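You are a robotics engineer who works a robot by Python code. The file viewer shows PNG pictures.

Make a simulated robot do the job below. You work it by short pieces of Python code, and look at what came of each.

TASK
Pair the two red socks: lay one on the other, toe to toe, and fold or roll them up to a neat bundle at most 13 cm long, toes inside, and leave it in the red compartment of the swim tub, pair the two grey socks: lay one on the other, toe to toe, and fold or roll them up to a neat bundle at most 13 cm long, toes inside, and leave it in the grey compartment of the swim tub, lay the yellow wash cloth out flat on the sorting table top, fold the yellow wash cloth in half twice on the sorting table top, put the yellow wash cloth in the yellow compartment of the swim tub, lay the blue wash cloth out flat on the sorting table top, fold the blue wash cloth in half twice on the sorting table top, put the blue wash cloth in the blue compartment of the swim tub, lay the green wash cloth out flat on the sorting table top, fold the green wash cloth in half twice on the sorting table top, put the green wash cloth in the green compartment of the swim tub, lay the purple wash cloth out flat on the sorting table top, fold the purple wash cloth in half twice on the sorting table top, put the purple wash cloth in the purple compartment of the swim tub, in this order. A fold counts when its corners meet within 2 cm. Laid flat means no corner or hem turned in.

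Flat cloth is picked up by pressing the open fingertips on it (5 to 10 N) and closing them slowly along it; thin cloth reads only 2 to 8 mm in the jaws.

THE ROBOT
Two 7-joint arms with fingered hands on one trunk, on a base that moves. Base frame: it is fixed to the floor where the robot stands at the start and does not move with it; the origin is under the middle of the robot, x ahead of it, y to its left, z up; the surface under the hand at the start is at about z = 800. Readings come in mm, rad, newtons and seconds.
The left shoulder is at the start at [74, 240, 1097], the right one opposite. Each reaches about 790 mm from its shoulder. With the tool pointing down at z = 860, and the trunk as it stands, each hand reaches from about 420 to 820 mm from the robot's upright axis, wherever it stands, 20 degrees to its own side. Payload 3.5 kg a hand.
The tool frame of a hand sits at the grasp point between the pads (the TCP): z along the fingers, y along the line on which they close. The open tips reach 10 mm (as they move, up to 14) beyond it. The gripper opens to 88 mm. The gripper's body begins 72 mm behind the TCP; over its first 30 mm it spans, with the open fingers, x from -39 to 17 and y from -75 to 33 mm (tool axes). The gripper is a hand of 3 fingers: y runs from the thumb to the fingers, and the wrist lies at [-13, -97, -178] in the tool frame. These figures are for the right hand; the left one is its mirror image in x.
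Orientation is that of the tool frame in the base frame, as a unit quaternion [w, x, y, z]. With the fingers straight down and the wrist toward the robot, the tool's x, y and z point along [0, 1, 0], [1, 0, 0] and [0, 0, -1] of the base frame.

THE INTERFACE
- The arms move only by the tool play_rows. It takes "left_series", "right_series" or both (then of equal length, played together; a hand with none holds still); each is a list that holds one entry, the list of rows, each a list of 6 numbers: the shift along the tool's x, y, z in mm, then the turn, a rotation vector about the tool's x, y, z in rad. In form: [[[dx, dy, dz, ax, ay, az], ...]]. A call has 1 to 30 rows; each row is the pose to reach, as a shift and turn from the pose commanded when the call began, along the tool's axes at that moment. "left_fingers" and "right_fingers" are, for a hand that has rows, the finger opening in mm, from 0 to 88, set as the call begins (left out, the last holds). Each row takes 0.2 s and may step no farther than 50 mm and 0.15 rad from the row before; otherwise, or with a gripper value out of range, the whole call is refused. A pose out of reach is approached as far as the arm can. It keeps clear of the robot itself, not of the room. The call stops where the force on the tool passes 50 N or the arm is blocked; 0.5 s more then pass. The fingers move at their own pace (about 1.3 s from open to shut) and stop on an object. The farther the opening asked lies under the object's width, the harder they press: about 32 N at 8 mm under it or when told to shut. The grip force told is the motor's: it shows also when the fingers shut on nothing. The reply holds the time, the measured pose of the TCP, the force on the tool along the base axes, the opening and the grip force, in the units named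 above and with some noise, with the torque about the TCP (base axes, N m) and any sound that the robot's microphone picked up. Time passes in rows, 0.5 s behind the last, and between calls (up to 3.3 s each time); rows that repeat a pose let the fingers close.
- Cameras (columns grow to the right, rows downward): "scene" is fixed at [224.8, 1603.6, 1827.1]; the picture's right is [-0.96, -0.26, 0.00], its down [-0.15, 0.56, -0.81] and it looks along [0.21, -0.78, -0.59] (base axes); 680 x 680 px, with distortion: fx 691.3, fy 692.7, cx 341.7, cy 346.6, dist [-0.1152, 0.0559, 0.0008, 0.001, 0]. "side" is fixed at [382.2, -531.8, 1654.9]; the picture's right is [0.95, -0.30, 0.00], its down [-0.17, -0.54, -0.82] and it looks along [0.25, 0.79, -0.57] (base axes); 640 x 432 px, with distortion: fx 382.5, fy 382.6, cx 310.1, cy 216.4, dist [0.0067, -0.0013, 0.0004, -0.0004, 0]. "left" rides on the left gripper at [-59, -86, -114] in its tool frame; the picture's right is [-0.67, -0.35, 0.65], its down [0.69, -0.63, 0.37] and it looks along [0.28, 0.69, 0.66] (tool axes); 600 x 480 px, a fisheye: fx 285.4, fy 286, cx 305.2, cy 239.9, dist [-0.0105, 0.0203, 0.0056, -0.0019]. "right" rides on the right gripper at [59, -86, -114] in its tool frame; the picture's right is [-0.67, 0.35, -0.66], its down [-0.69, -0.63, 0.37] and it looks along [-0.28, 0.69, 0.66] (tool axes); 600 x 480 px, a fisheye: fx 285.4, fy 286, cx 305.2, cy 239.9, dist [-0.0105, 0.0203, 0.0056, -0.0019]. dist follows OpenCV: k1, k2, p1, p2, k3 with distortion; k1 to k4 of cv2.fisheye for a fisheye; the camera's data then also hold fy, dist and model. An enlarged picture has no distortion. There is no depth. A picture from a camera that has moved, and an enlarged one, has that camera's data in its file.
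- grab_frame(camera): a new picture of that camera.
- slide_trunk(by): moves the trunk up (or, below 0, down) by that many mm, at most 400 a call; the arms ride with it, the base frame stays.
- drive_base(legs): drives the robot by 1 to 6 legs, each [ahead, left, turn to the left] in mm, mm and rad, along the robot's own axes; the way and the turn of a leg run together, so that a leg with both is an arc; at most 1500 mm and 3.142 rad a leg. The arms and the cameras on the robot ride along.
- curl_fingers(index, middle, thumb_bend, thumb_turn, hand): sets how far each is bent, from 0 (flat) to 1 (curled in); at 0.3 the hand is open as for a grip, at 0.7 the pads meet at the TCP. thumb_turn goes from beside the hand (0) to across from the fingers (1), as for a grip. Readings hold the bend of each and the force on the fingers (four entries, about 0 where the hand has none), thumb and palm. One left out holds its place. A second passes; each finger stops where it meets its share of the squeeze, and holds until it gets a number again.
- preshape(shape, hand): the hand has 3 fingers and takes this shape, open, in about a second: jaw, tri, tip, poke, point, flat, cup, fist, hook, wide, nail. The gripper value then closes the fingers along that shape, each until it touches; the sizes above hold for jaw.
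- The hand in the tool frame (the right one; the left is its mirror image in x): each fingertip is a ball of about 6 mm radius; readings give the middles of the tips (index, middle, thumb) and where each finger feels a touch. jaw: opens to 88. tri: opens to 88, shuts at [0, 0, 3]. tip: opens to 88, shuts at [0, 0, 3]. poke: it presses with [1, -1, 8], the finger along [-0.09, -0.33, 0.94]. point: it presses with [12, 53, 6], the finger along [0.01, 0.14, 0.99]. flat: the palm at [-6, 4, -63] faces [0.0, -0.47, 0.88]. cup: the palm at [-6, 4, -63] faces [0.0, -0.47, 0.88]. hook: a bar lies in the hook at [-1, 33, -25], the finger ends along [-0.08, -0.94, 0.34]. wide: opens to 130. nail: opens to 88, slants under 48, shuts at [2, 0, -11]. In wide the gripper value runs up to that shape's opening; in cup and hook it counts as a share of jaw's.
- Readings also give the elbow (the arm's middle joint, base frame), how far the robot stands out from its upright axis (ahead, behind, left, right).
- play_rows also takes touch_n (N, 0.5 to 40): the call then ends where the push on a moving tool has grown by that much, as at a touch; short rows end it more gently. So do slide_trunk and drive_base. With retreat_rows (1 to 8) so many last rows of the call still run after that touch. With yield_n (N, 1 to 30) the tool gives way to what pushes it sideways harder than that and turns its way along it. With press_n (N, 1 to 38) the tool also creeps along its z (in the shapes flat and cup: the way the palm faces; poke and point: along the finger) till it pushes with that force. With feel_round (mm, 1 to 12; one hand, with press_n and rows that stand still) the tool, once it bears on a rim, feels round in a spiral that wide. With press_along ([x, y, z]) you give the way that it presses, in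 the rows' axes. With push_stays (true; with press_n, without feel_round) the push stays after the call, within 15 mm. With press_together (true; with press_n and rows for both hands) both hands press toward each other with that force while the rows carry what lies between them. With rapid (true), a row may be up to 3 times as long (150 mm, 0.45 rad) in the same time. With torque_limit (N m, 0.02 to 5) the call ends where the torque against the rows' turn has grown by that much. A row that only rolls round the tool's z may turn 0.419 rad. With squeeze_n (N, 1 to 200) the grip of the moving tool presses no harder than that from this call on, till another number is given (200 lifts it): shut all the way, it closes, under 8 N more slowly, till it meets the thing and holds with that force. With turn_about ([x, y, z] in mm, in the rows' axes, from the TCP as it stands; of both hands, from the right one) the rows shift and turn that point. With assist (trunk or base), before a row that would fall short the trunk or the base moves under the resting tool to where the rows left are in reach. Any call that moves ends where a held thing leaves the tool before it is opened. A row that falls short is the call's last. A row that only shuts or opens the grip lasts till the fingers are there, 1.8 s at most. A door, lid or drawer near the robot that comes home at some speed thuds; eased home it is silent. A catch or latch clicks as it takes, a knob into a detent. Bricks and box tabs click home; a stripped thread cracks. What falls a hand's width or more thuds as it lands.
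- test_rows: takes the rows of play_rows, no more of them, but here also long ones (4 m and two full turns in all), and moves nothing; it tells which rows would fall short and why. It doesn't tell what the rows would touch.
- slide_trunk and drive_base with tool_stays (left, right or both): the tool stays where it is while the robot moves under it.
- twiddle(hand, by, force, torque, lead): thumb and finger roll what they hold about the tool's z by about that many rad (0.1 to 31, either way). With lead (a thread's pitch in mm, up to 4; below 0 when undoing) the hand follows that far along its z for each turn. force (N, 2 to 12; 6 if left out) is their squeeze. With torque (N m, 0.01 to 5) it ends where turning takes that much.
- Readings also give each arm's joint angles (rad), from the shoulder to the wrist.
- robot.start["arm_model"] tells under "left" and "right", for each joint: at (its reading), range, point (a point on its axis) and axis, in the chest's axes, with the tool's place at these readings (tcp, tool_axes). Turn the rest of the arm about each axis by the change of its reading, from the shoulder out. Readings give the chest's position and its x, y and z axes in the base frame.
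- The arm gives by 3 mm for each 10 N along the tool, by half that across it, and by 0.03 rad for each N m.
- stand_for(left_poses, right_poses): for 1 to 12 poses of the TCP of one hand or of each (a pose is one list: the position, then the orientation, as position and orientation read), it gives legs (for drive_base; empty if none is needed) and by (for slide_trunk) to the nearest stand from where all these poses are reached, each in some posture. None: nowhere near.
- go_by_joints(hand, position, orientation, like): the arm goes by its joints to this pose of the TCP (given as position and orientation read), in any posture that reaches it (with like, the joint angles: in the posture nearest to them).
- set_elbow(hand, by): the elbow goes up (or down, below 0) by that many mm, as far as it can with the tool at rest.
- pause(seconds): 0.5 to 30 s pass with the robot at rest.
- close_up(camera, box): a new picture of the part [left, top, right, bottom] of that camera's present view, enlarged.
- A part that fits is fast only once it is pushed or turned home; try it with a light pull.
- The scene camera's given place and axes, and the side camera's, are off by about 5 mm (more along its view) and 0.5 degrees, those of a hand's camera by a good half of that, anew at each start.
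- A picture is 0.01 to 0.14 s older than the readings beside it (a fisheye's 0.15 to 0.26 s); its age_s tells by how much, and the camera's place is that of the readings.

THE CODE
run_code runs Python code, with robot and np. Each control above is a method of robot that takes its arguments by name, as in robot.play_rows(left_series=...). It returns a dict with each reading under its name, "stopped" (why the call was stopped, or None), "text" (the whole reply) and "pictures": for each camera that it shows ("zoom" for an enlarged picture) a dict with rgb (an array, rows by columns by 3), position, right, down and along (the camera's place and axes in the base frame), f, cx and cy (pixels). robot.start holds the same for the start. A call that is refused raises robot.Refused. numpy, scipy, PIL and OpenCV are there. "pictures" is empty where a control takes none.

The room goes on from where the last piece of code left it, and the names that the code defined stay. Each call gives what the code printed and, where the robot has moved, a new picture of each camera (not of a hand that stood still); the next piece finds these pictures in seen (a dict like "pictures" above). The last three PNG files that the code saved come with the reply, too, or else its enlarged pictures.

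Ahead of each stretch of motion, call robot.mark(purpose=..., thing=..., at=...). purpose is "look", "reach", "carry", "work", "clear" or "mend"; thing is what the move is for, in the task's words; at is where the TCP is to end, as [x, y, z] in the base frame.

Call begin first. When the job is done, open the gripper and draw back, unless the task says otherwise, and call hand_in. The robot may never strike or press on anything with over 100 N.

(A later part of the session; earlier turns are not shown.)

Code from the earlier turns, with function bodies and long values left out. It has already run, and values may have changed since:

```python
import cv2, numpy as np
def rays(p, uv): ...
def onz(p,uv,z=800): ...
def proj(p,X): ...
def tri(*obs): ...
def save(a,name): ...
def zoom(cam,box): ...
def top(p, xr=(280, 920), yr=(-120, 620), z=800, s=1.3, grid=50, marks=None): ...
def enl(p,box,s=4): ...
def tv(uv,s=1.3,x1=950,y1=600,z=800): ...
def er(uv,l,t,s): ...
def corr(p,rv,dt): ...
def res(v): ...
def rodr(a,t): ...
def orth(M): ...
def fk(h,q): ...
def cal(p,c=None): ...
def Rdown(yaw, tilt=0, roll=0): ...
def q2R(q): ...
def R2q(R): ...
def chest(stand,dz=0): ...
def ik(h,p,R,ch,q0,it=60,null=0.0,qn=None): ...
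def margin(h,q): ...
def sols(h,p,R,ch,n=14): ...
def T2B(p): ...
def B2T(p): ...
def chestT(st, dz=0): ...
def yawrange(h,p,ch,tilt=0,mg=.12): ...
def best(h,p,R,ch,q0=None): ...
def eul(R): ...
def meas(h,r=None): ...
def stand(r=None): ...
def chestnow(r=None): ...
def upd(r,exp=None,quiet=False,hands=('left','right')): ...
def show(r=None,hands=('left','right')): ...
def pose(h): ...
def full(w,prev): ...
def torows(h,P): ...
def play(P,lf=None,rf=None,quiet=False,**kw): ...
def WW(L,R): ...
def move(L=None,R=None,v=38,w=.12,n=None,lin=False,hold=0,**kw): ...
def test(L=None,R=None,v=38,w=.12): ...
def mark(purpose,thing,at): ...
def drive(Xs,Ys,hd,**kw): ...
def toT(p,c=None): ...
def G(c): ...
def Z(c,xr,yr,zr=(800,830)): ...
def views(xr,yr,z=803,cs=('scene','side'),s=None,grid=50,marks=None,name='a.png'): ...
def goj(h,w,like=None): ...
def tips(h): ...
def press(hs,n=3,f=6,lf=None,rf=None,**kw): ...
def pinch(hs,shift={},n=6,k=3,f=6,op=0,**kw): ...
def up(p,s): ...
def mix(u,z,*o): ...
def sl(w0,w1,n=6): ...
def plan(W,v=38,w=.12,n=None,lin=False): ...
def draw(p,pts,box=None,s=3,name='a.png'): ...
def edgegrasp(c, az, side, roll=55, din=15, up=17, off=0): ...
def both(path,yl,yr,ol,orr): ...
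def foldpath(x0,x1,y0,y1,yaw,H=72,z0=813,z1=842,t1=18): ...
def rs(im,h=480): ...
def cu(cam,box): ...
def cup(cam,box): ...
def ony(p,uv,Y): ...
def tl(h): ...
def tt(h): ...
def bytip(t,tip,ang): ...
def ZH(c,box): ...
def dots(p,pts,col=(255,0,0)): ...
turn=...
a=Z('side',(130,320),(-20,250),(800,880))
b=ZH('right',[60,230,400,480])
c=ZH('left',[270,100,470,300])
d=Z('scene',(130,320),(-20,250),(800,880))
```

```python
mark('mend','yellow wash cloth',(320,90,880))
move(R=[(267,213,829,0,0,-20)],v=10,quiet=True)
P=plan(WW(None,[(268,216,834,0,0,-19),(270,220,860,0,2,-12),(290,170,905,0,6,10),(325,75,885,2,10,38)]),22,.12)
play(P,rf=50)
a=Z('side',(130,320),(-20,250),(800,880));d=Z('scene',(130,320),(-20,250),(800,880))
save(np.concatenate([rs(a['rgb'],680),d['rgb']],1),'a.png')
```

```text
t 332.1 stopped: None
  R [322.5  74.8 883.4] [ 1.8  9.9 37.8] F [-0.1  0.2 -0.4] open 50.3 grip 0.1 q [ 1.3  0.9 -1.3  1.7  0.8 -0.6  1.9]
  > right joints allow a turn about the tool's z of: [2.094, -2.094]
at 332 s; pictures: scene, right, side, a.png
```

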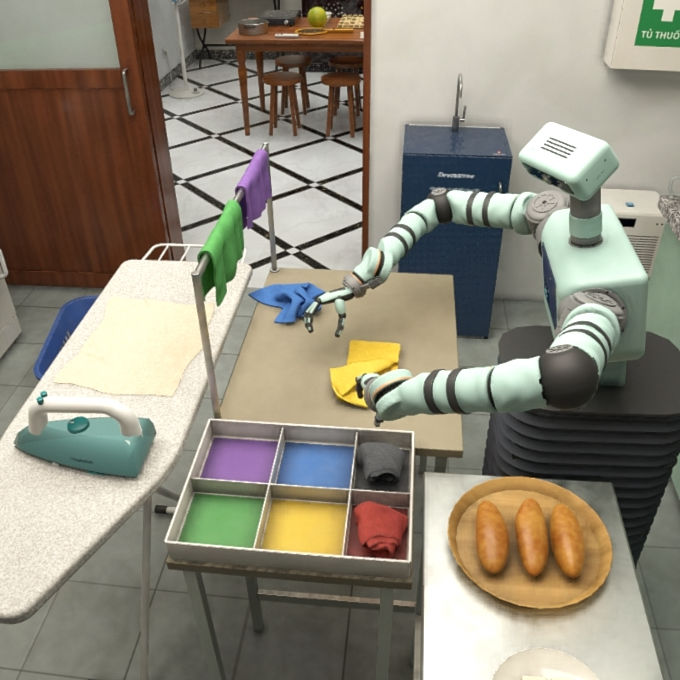

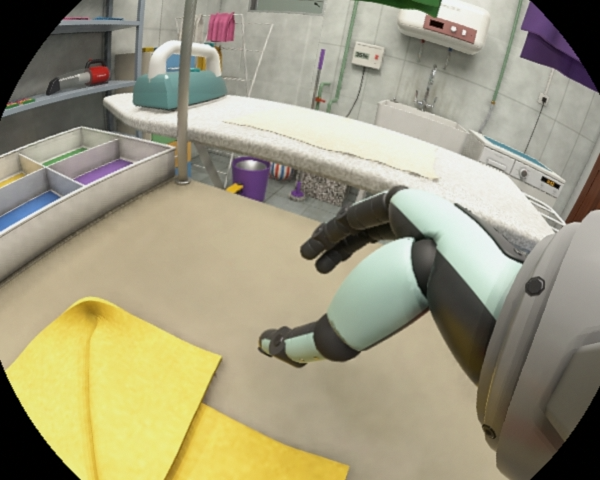

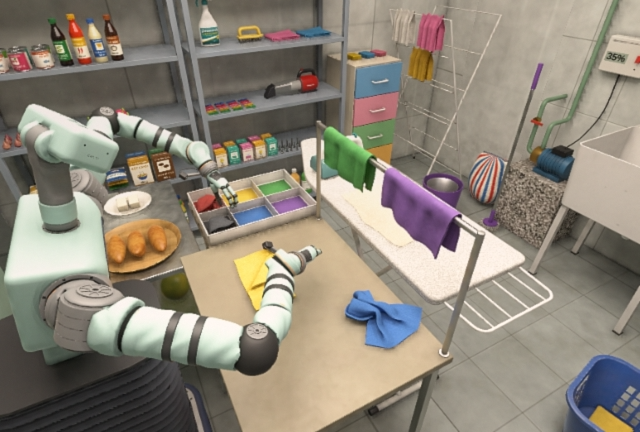

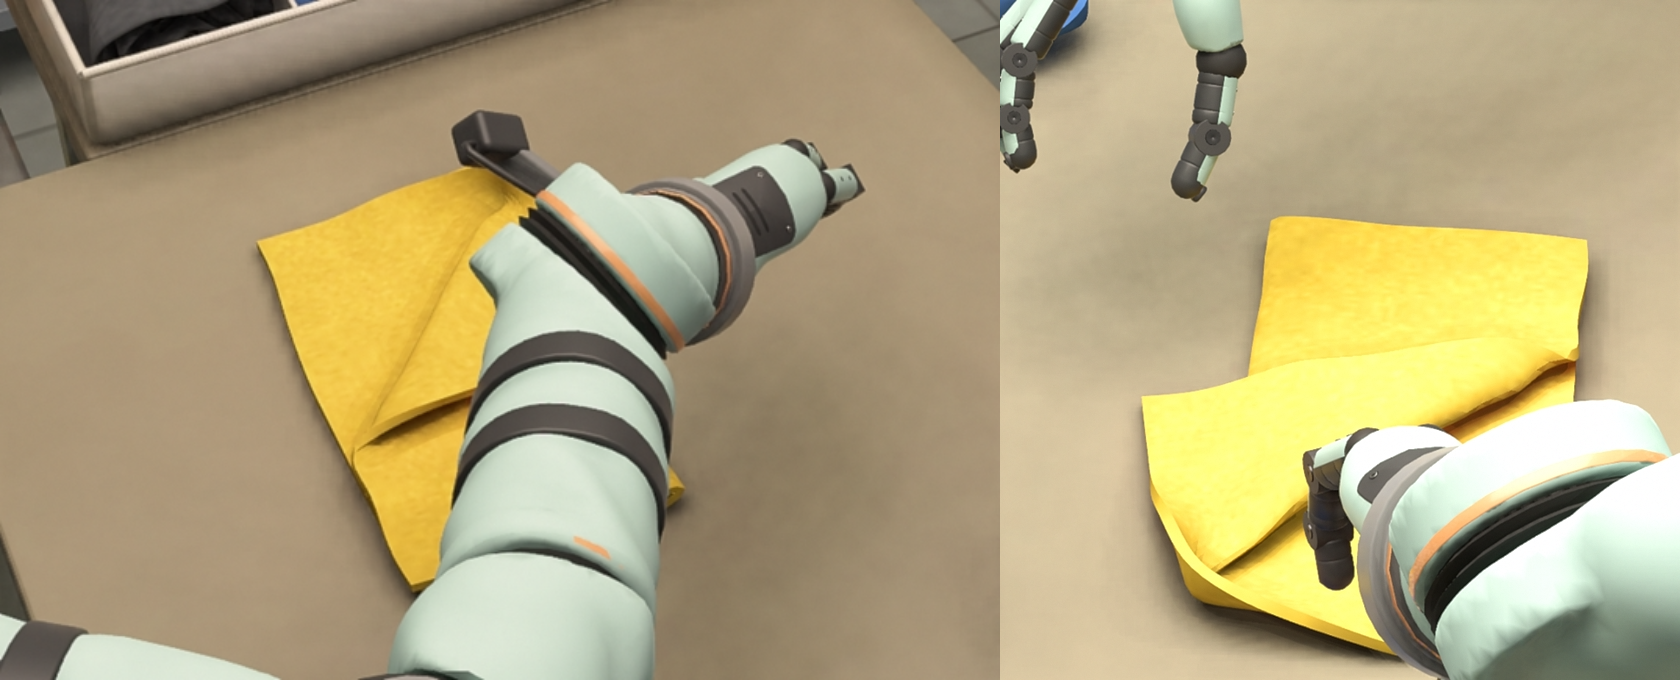

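```python
b=ZH('right',[40,270,260,480]);save(b['rgb'],'b.png');print(b['rgb'].shape)
ps=views((100,350),(-40,290),z=808,cs=('scene','side','left','right'))
```

```text
(600, 600, 3)
scale 2.303030303030303
at 332 s; pictures: b.png, a.png
```

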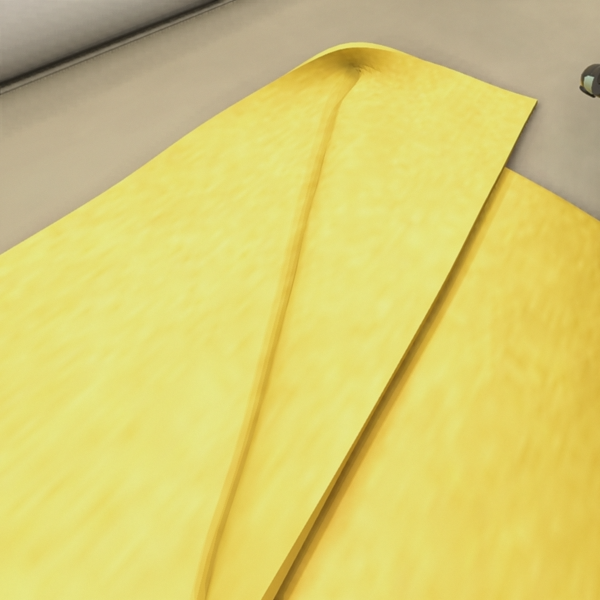

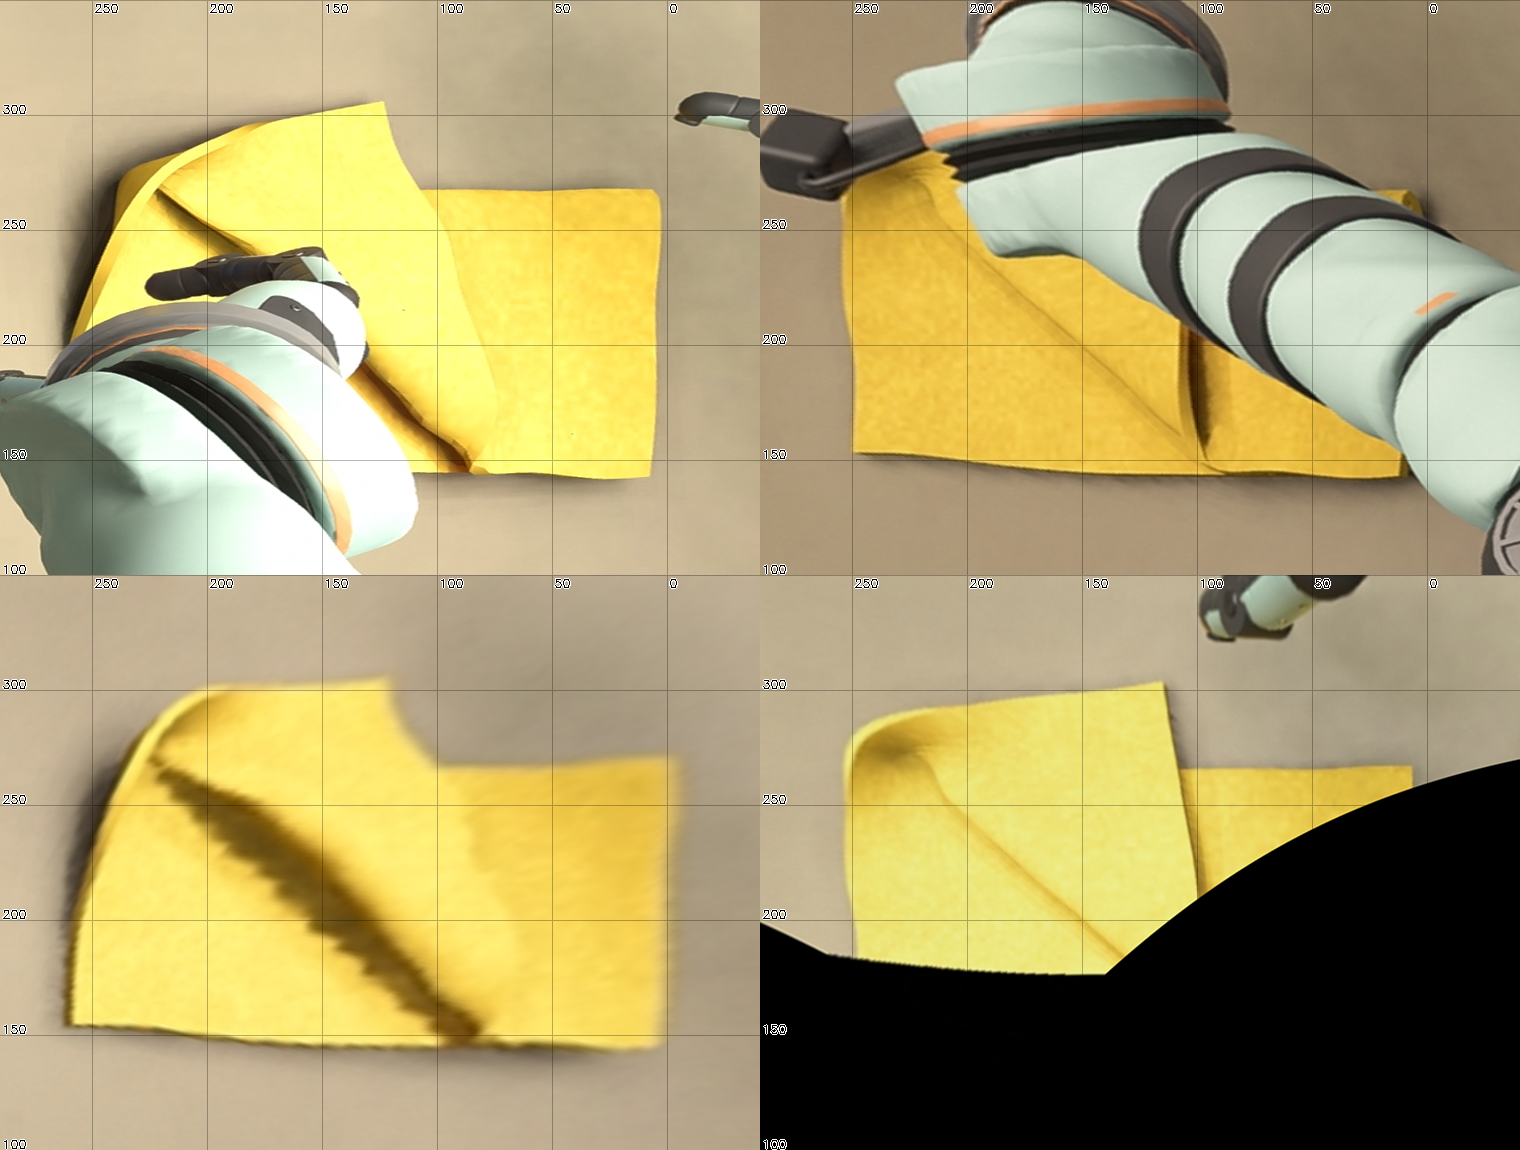

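```python
def clear(h,w):
    Rm=Rdown(*w[3:]);sx=-1 if h=='left' else 1;w=np.array(w)
    pts=np.array([[x*sx,y,z] for x in(-39,17) for y in(-75,33) for z in(-72,-102)])@Rm.T+w[:3]
    return 'body low',pts[pts[:,2].argmin()],'wrist',w[:3]+Rm@[-13*sx,-97,-178],'cam',w[:3]+Rm@[59*sx,-86,-114]
t80=np.array([-0.3,-47.1,2.1]);aR=(0,20,50)
pre=[bytip(t80,p,aR) for p in[(225,55,850),(181,72,819)]]
sw=[bytip(t80,p,aR) for p in[(180,90,816),(183,110,816),(205,135,832),(208,160,848),(188,190,850),(165,215,838)]]
print(clear('right',sw[1]));test(R=pre+sw)
```

```text
('body low', array([150.6,  28.4, 823.4]), 'wrist', array([ 99.8, -36.1, 898.6]), 'cam', array([105.4,  59.2, 915.5]))
10 rows: every row is in reach
right fingertips at the last pose, as now bent (base frame): [[514.0, 448.0, 869.0], [519.0, 440.0, 859.0], [457.0, 435.0, 844.0]]
at 332 s; pictures: scene, side
```

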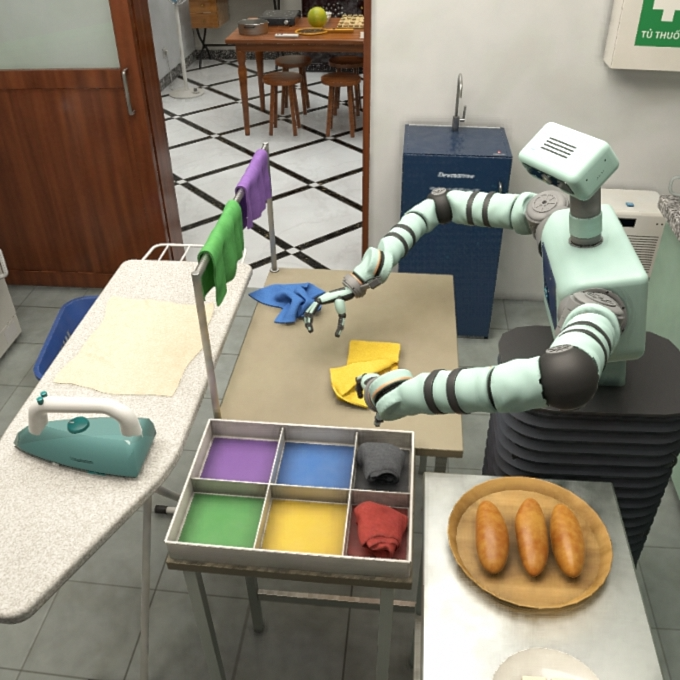

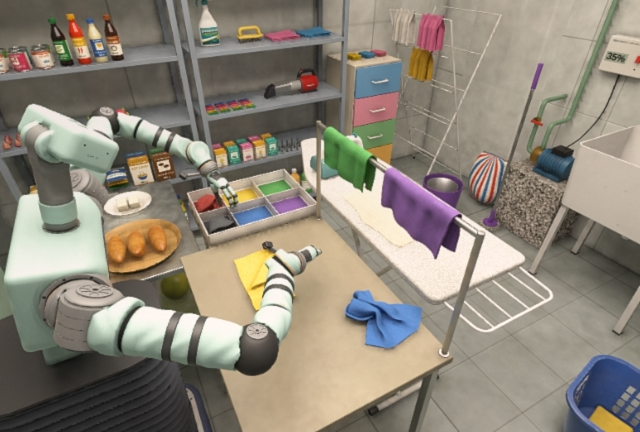

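```python
mark('mend','yellow wash cloth',pre[-1][:3])
move(R=pre,rf=80,v=28)
print(tips('right'))
a=ZH('right',[130,260,330,460]);t=tips('right')[2];save(dots(a,[t,(180,95,816),(183,110,816),(175,95.5,824.6)]),'a.png')
```

```text
t 333.8 stopped: None
  R [225.8  68.4 836.4] [-0.1 19.9 49.6] F [ 0.1  0.9 -0.4] open 79.3 grip 0.0 q [ 0.7  0.9 -0.9  2.   0.1 -0.6  2. ]
  > right joints allow a turn about the tool's z of: [1.396, -5.061]
[[267.6  73.9 853.6]
 [272.2  64.6 843.5]
 [182.   69.4 819.7]]
at 334 s; pictures: scene, right, side, a.png
```

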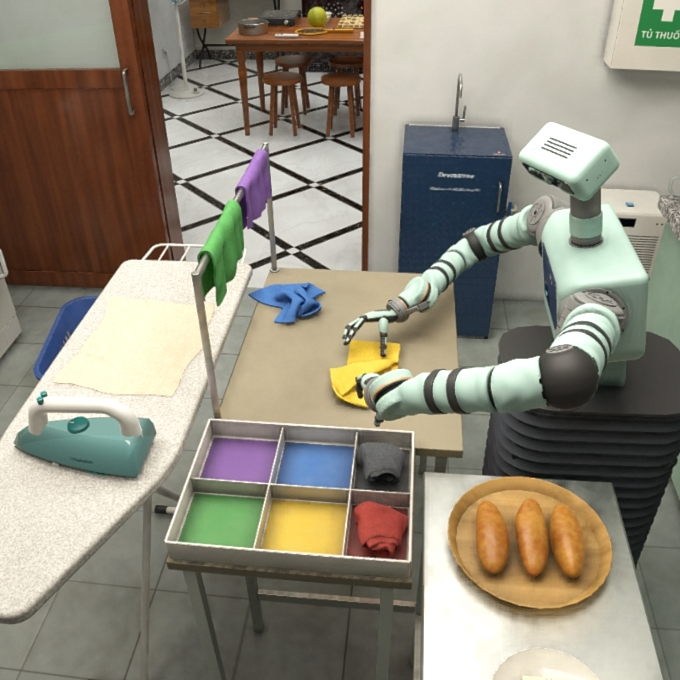

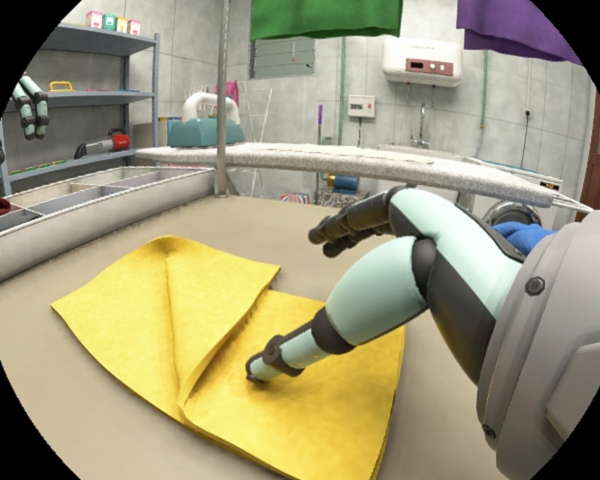

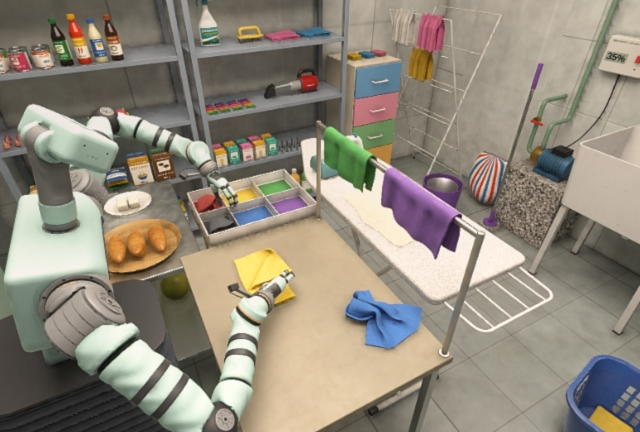

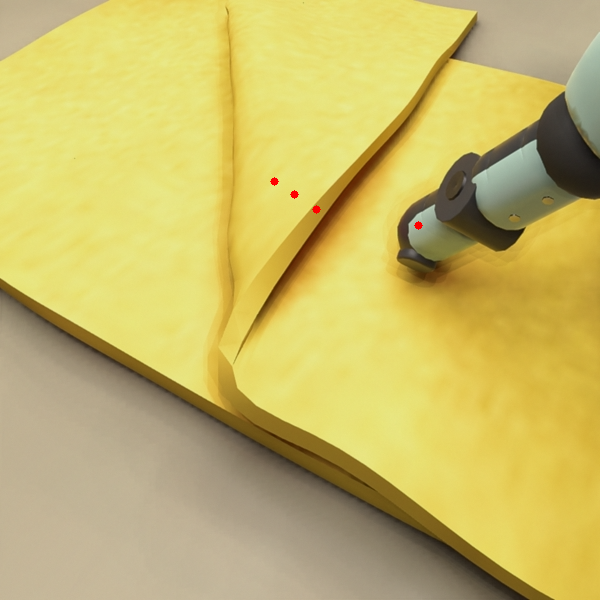

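```python
sw=[bytip(t80,p,aR) for p in[(179,86,815.5),(181,106,816),(200,128,828),(206,145,842)]]
move(R=sw,v=10)
print(tips('right'))
```

```text
t 336.3 stopped: None
  R [250.3 145.8 860.4] [-0.1 19.9 49.6] F [-0.1 -0.6 -0.1] open 79.3 grip 0.0 q [ 0.9  0.7 -0.9  1.9  0.2 -0.7  2. ]
  > right joints allow a turn about the tool's z of: [1.571, -5.236]
[[292.2 151.2 877.6]
 [296.8 142.  867.5]
 [206.6 146.8 843.7]]
at 337 s; pictures: scene, right, side
```

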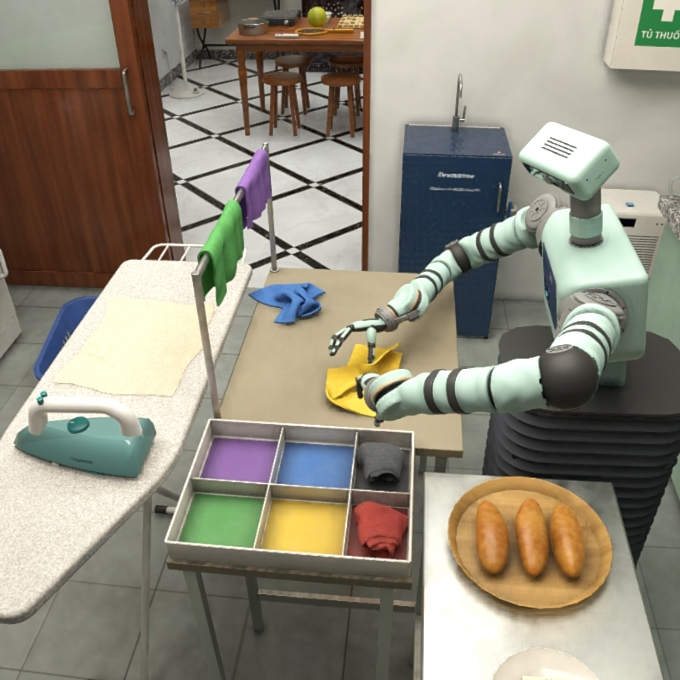

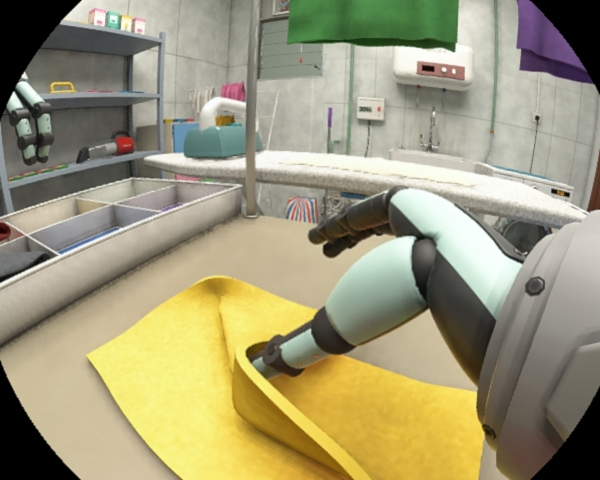

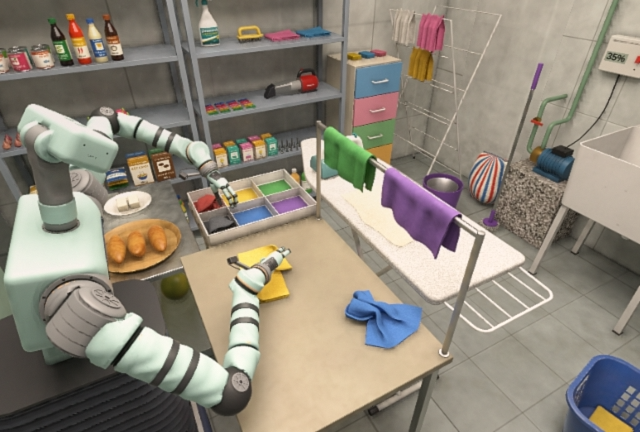

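```python
ps=views((100,350),(-40,300),z=810,cs=('scene','side','left','right'),marks=[tips('right')[2]])
a=ZH('left',[280,110,470,300]);d=Z('scene',(130,320),(-20,270),(800,880))
save(np.concatenate([rs(a['rgb'],680),d['rgb']],1),'b.png')
```

```text
scale 2.235294117647059
at 337 s; pictures: a.png, b.png
```

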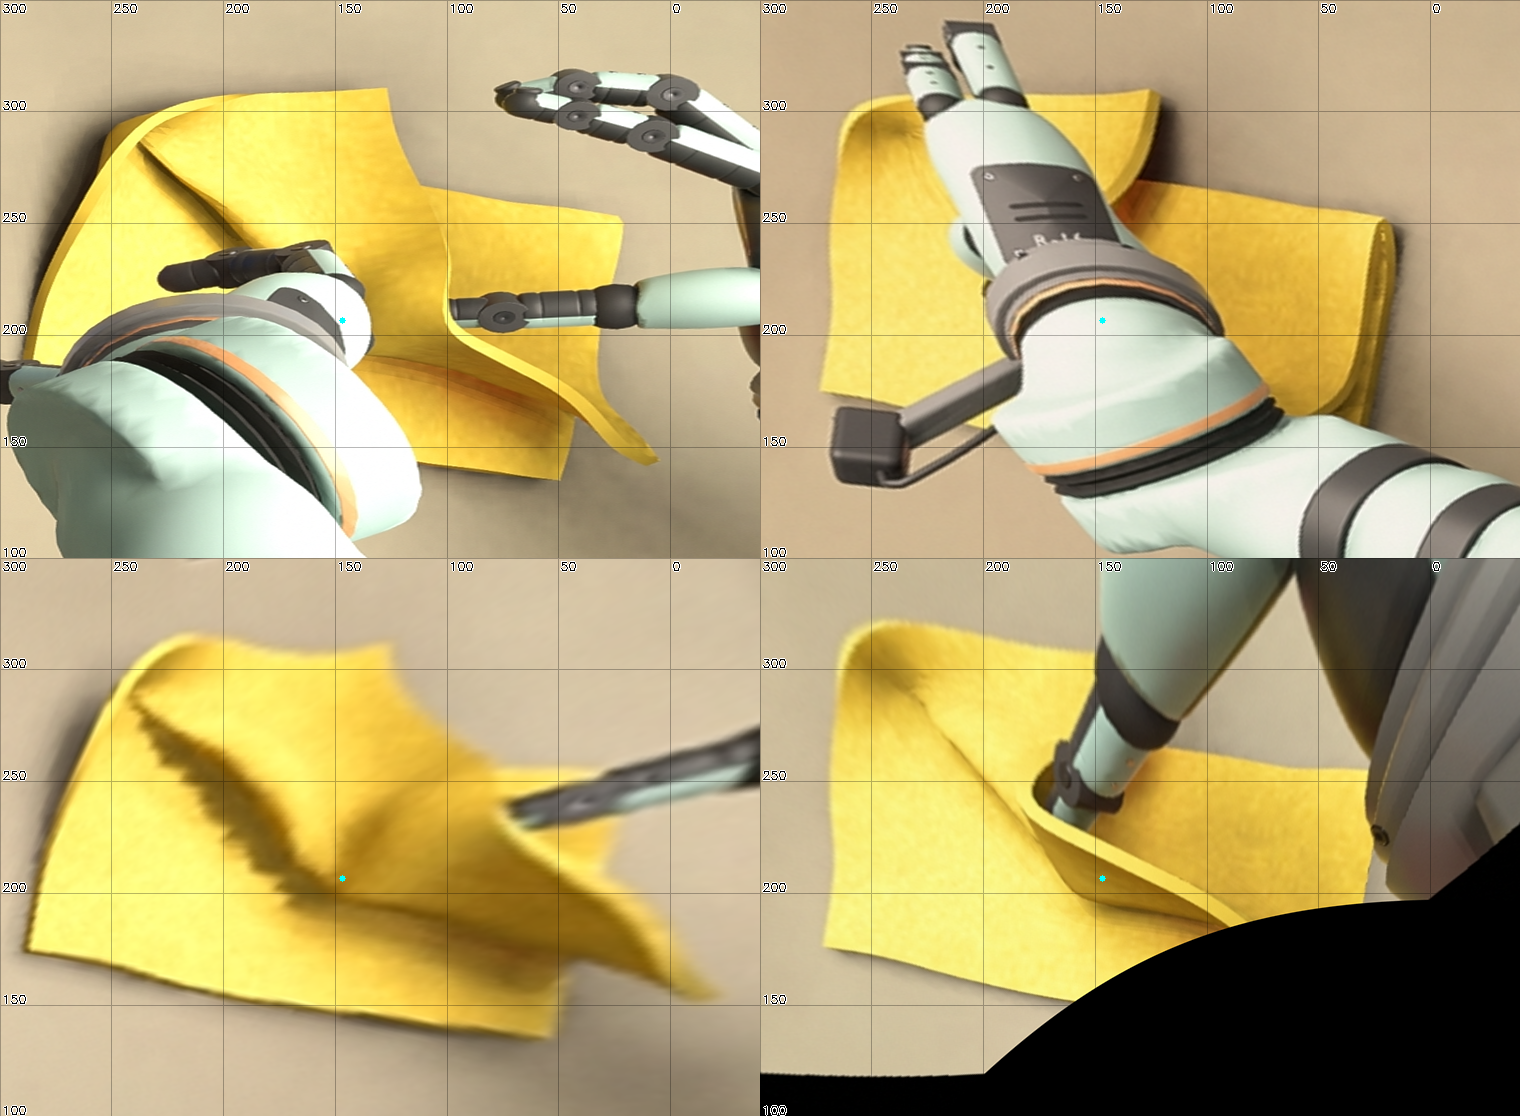

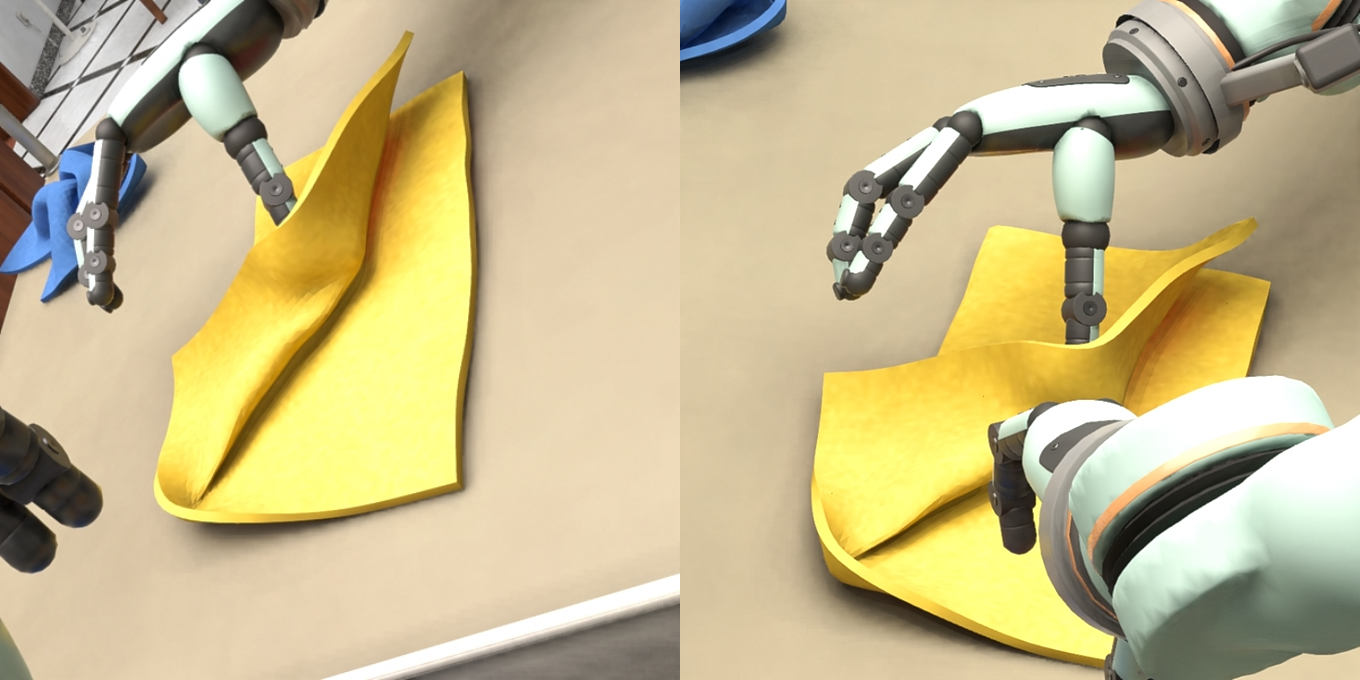

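```python
sw=[bytip(t80,p,a_) for p,a_ in[((238,148,851),(0,20,50)),((257,165,868),(0,20,47)),((236,190,878),(0,20,44)),((209,212,869),(0,20,40)),((190,226,853),(0,20,38))]]
move(R=sw,v=15)
ps=views((100,350),(-10,330),z=810,cs=('scene','side','left','right'),marks=[tips('right')[2]])
```

```text
t 339.9 stopped: None
  R [234.1 225.6 871.1] [ 0.  20.  37.9] F [ 0.1 -1.   0.1] open 79.3 grip 0.1 q [ 1.   0.4 -1.   1.8  0.3 -1.2  2.1]
  > right joints allow a turn about the tool's z of: [1.222, -5.76]
scale 2.235294117647059
at 340 s; pictures: scene, right, side, a.png
```

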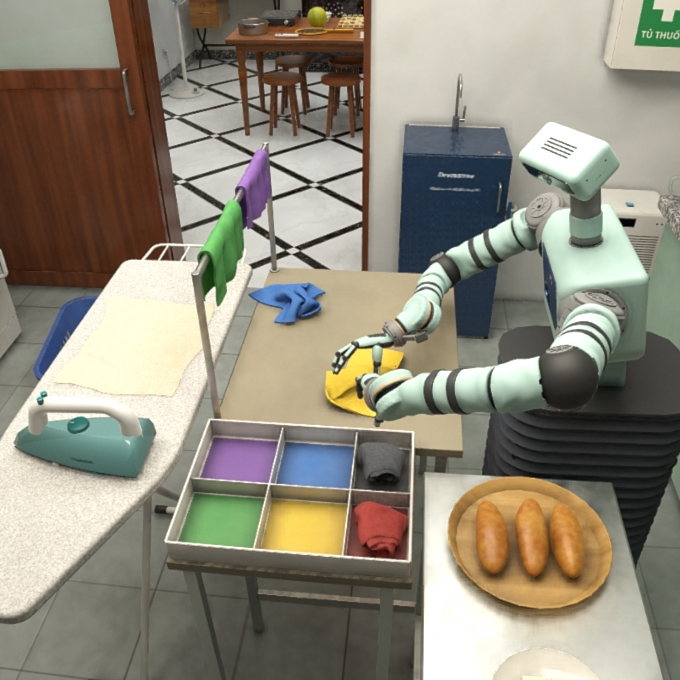

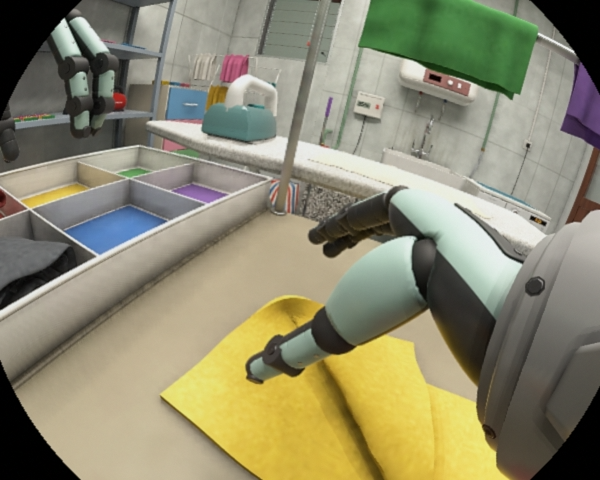

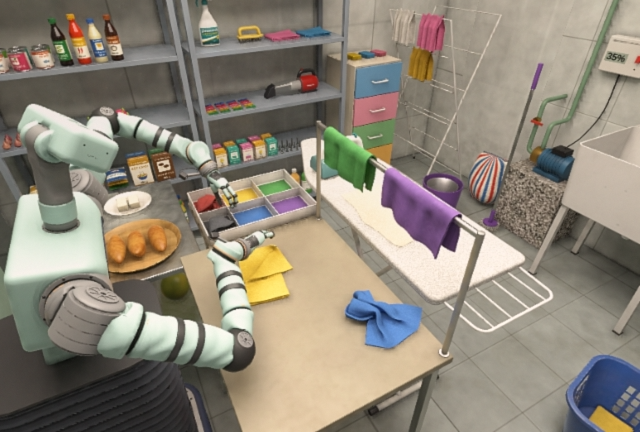

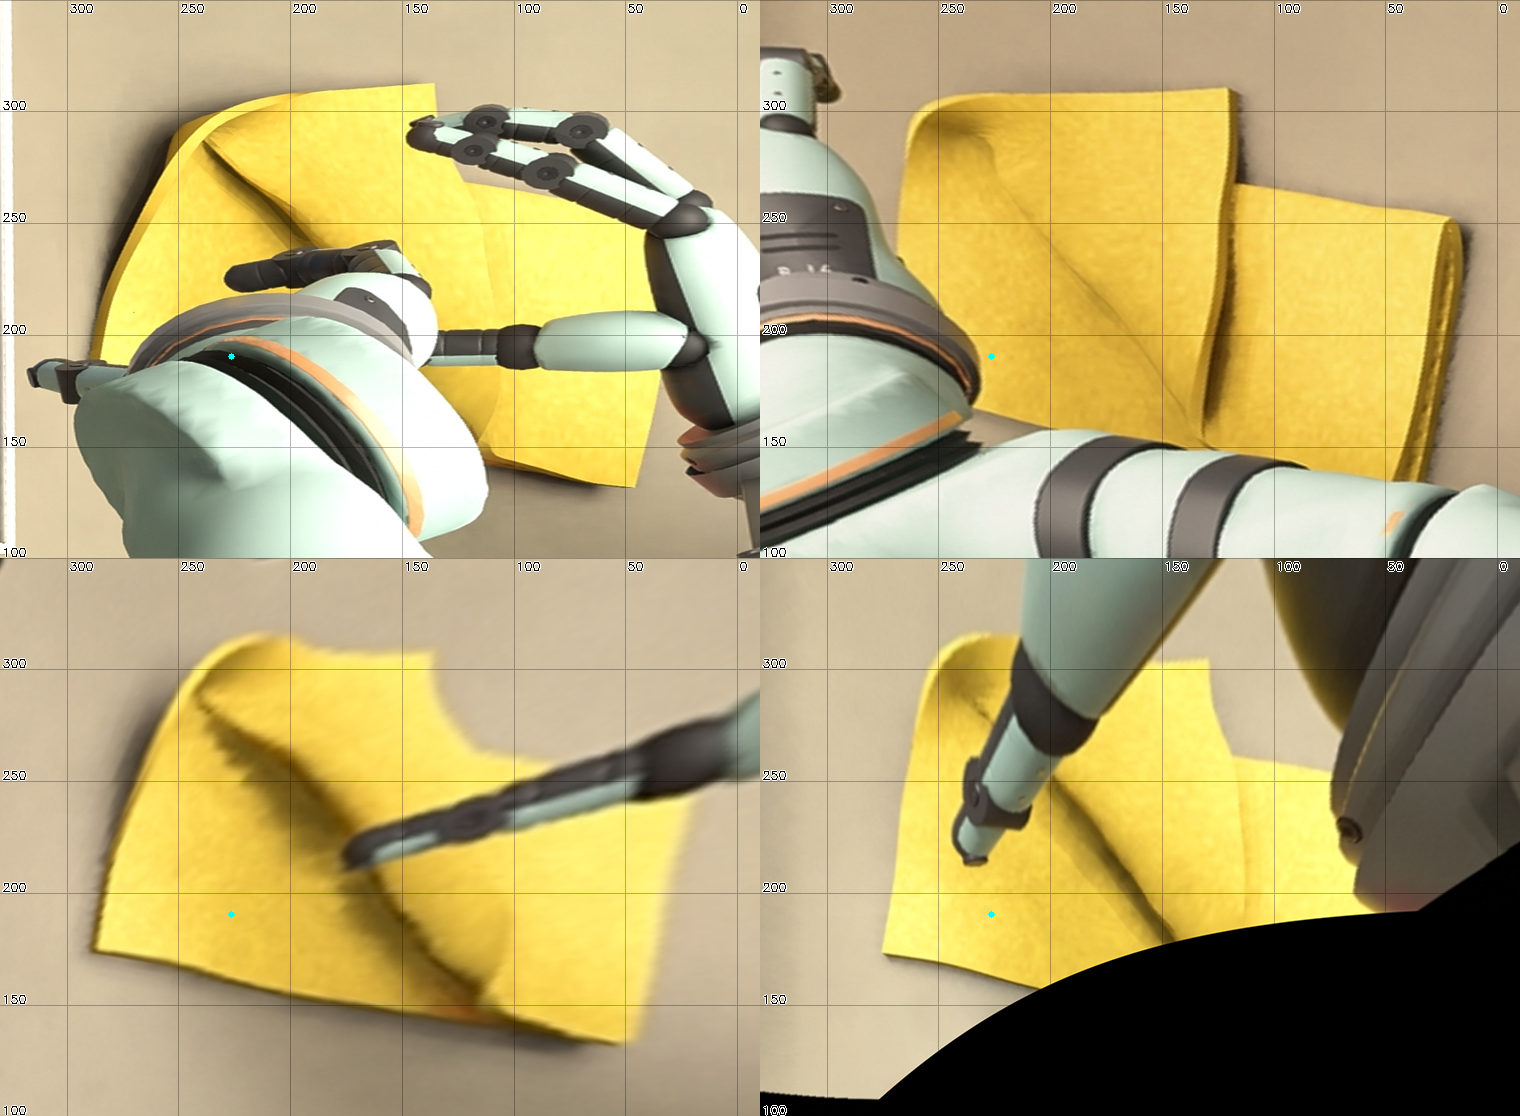

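```python
mark('mend','yellow wash cloth',(293,165,825))
L=[(225,340,925,-72,12,0),(280,210,880,-88,3,0),(293,165,828,-92,0,0)]
R=[(225,120,890,0,18,36),(210,-30,900,0,12,28),(205,-90,900,0,8,22)]
test(L=L,R=R)
move(L=L,R=R,lf=42,rf=52)
ps=views((200,350),(90,290),z=805,cs=('scene','side','left','right'),marks=list(tips('left')));print(tips('left'))
```

```text
11 rows: every row is in reach
left fingertips at the last pose, as now bent (base frame): [[573.0, 370.0, 823.0], [587.0, 372.0, 824.0], [569.0, 438.0, 824.0]]
right fingertips at the last pose, as now bent (base frame): [[575.0, 151.0, 905.0], [579.0, 139.0, 900.0], [486.0, 131.0, 891.0]]
t 343.4 stopped: None
  L [294.6 165.5 827.4] [-91.8  -0.1  -0.2] F [ 0.1  0.5 -0.5] open 42.0 grip 0.1 q [ 1.8  0.6 -2.   1.1 -0.5  0.9  1.5]
  R [207.8 -89.2 901.5] [-0.  8. 22.] F [-0.3 -0.5  0. ] open 51.6 grip 0.0 q [ 0.9  1.5 -0.9  2.3  1.  -0.9  1.7]
  > left joints allow a turn about the tool's z of: [0.698, -1.047] | right joints allow a turn about the tool's z of: [1.047, -0.349]
scale 3
[[289.  139.1 825.2]
 [302.4 138.6 825.1]
 [295.1 193.5 825.1]]
at 343 s; pictures: scene, right, left, side, a.png
```

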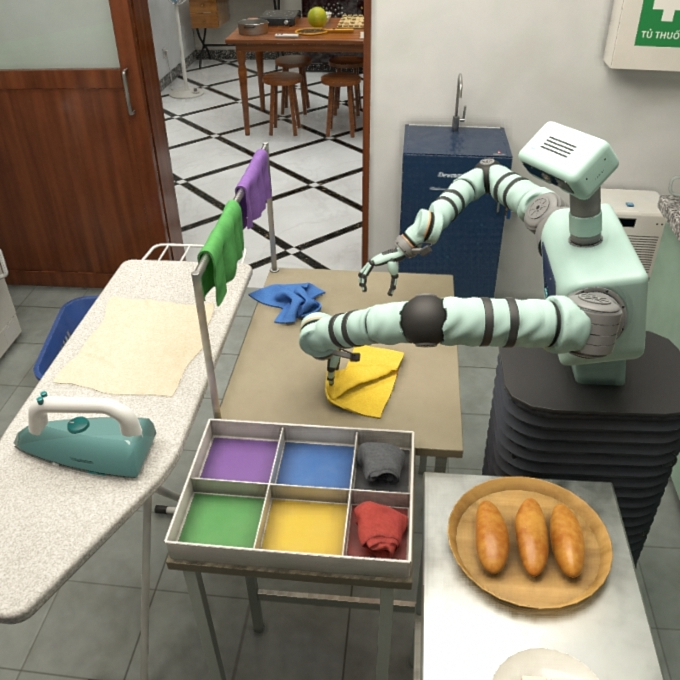

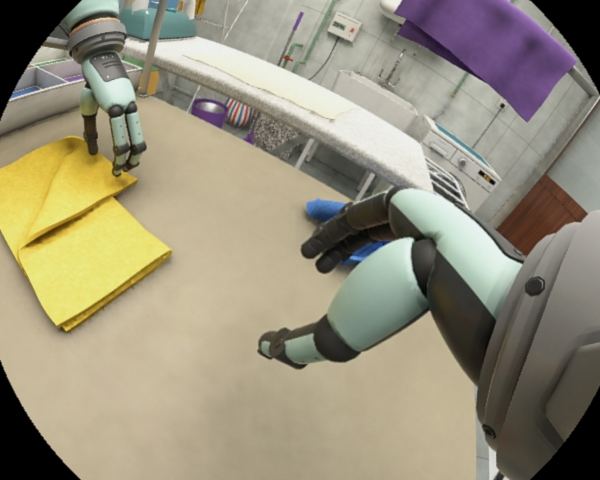

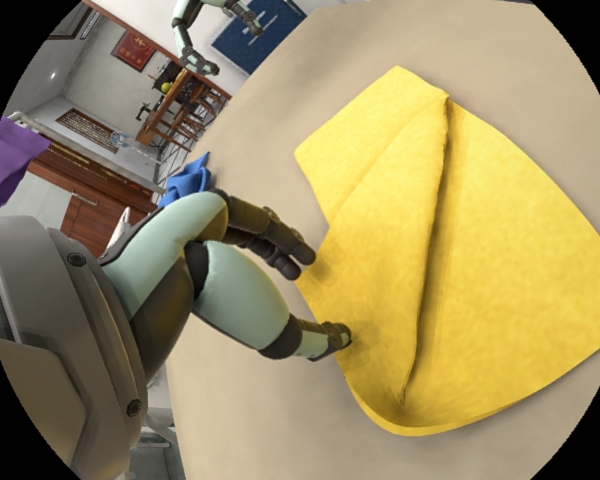

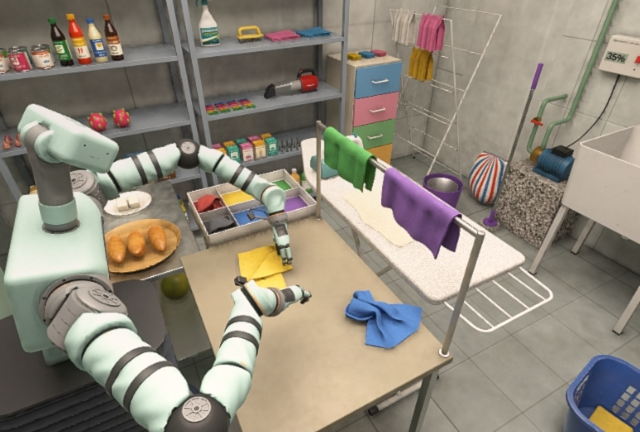

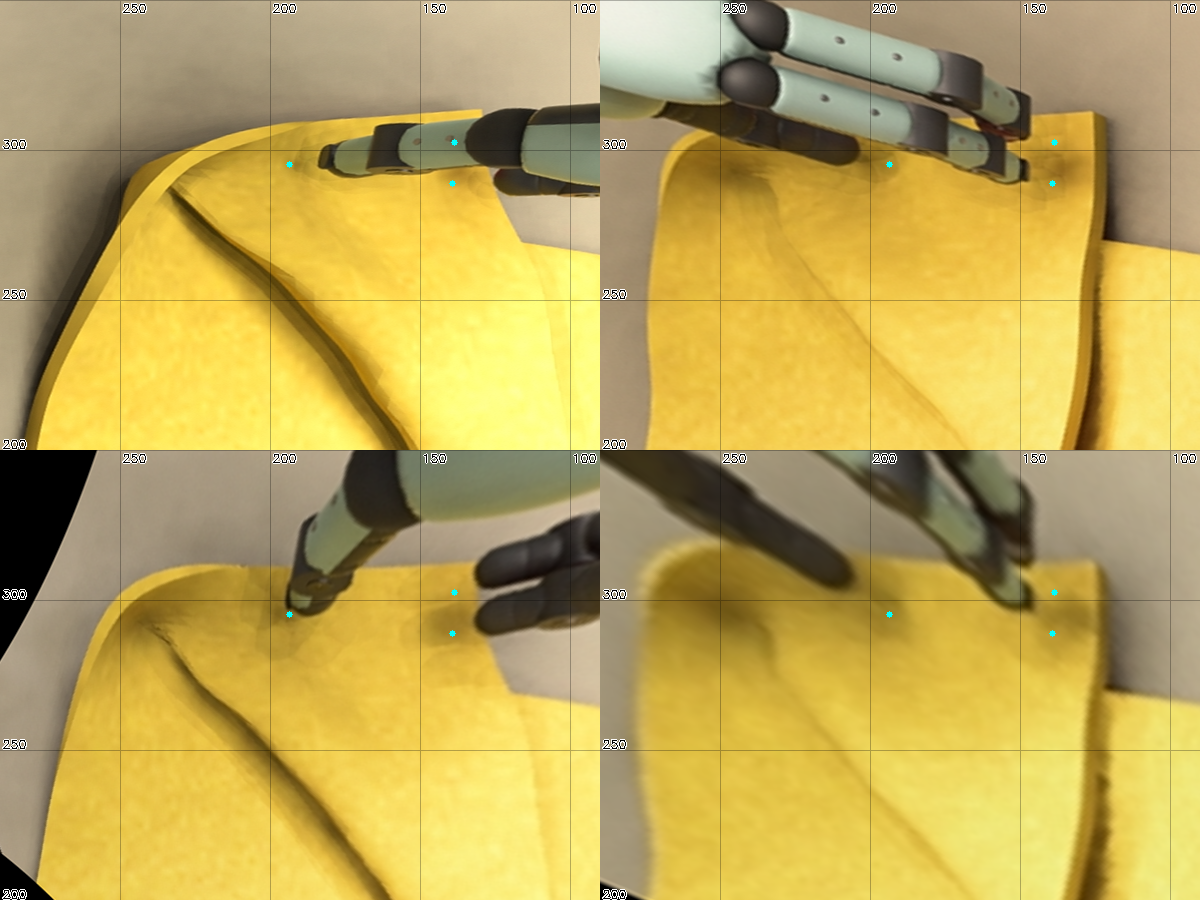

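```python
move(L=[(293.5,165,815.5)],v=8,quiet=True)
press(['left'],n=4,f=8,quiet=True);print(meas('left')[0])
pinch(['left'],shift={'left':-12},n=8,k=4,f=8)
print(tt('left'))
a=ZH('left',[240,200,440,400]);b=ZH('right',[40,110,180,230])
save(np.concatenate([rs(a['rgb'],600),rs(b['rgb'],600)],1),'a.png')
```

```text
[292.7 165.4 813.3]
t 347.9 stopped: None
  L [293.5 177.1 813.7] [-91.8  -0.1  -0.1] F [ 1.2 -1.8  8.7] open 0.0 grip 32.7 q [ 1.8  0.6 -2.   1.1 -0.5  0.9  1.4]
  > left joints allow a turn about the tool's z of: [0.524, -1.047]
[[ -5.4   0.4   2.7]
 [  9.5   2.    3. ]
 [ -0.3 -11.9   2.4]]
at 348 s; pictures: scene, left, side, a.png
```

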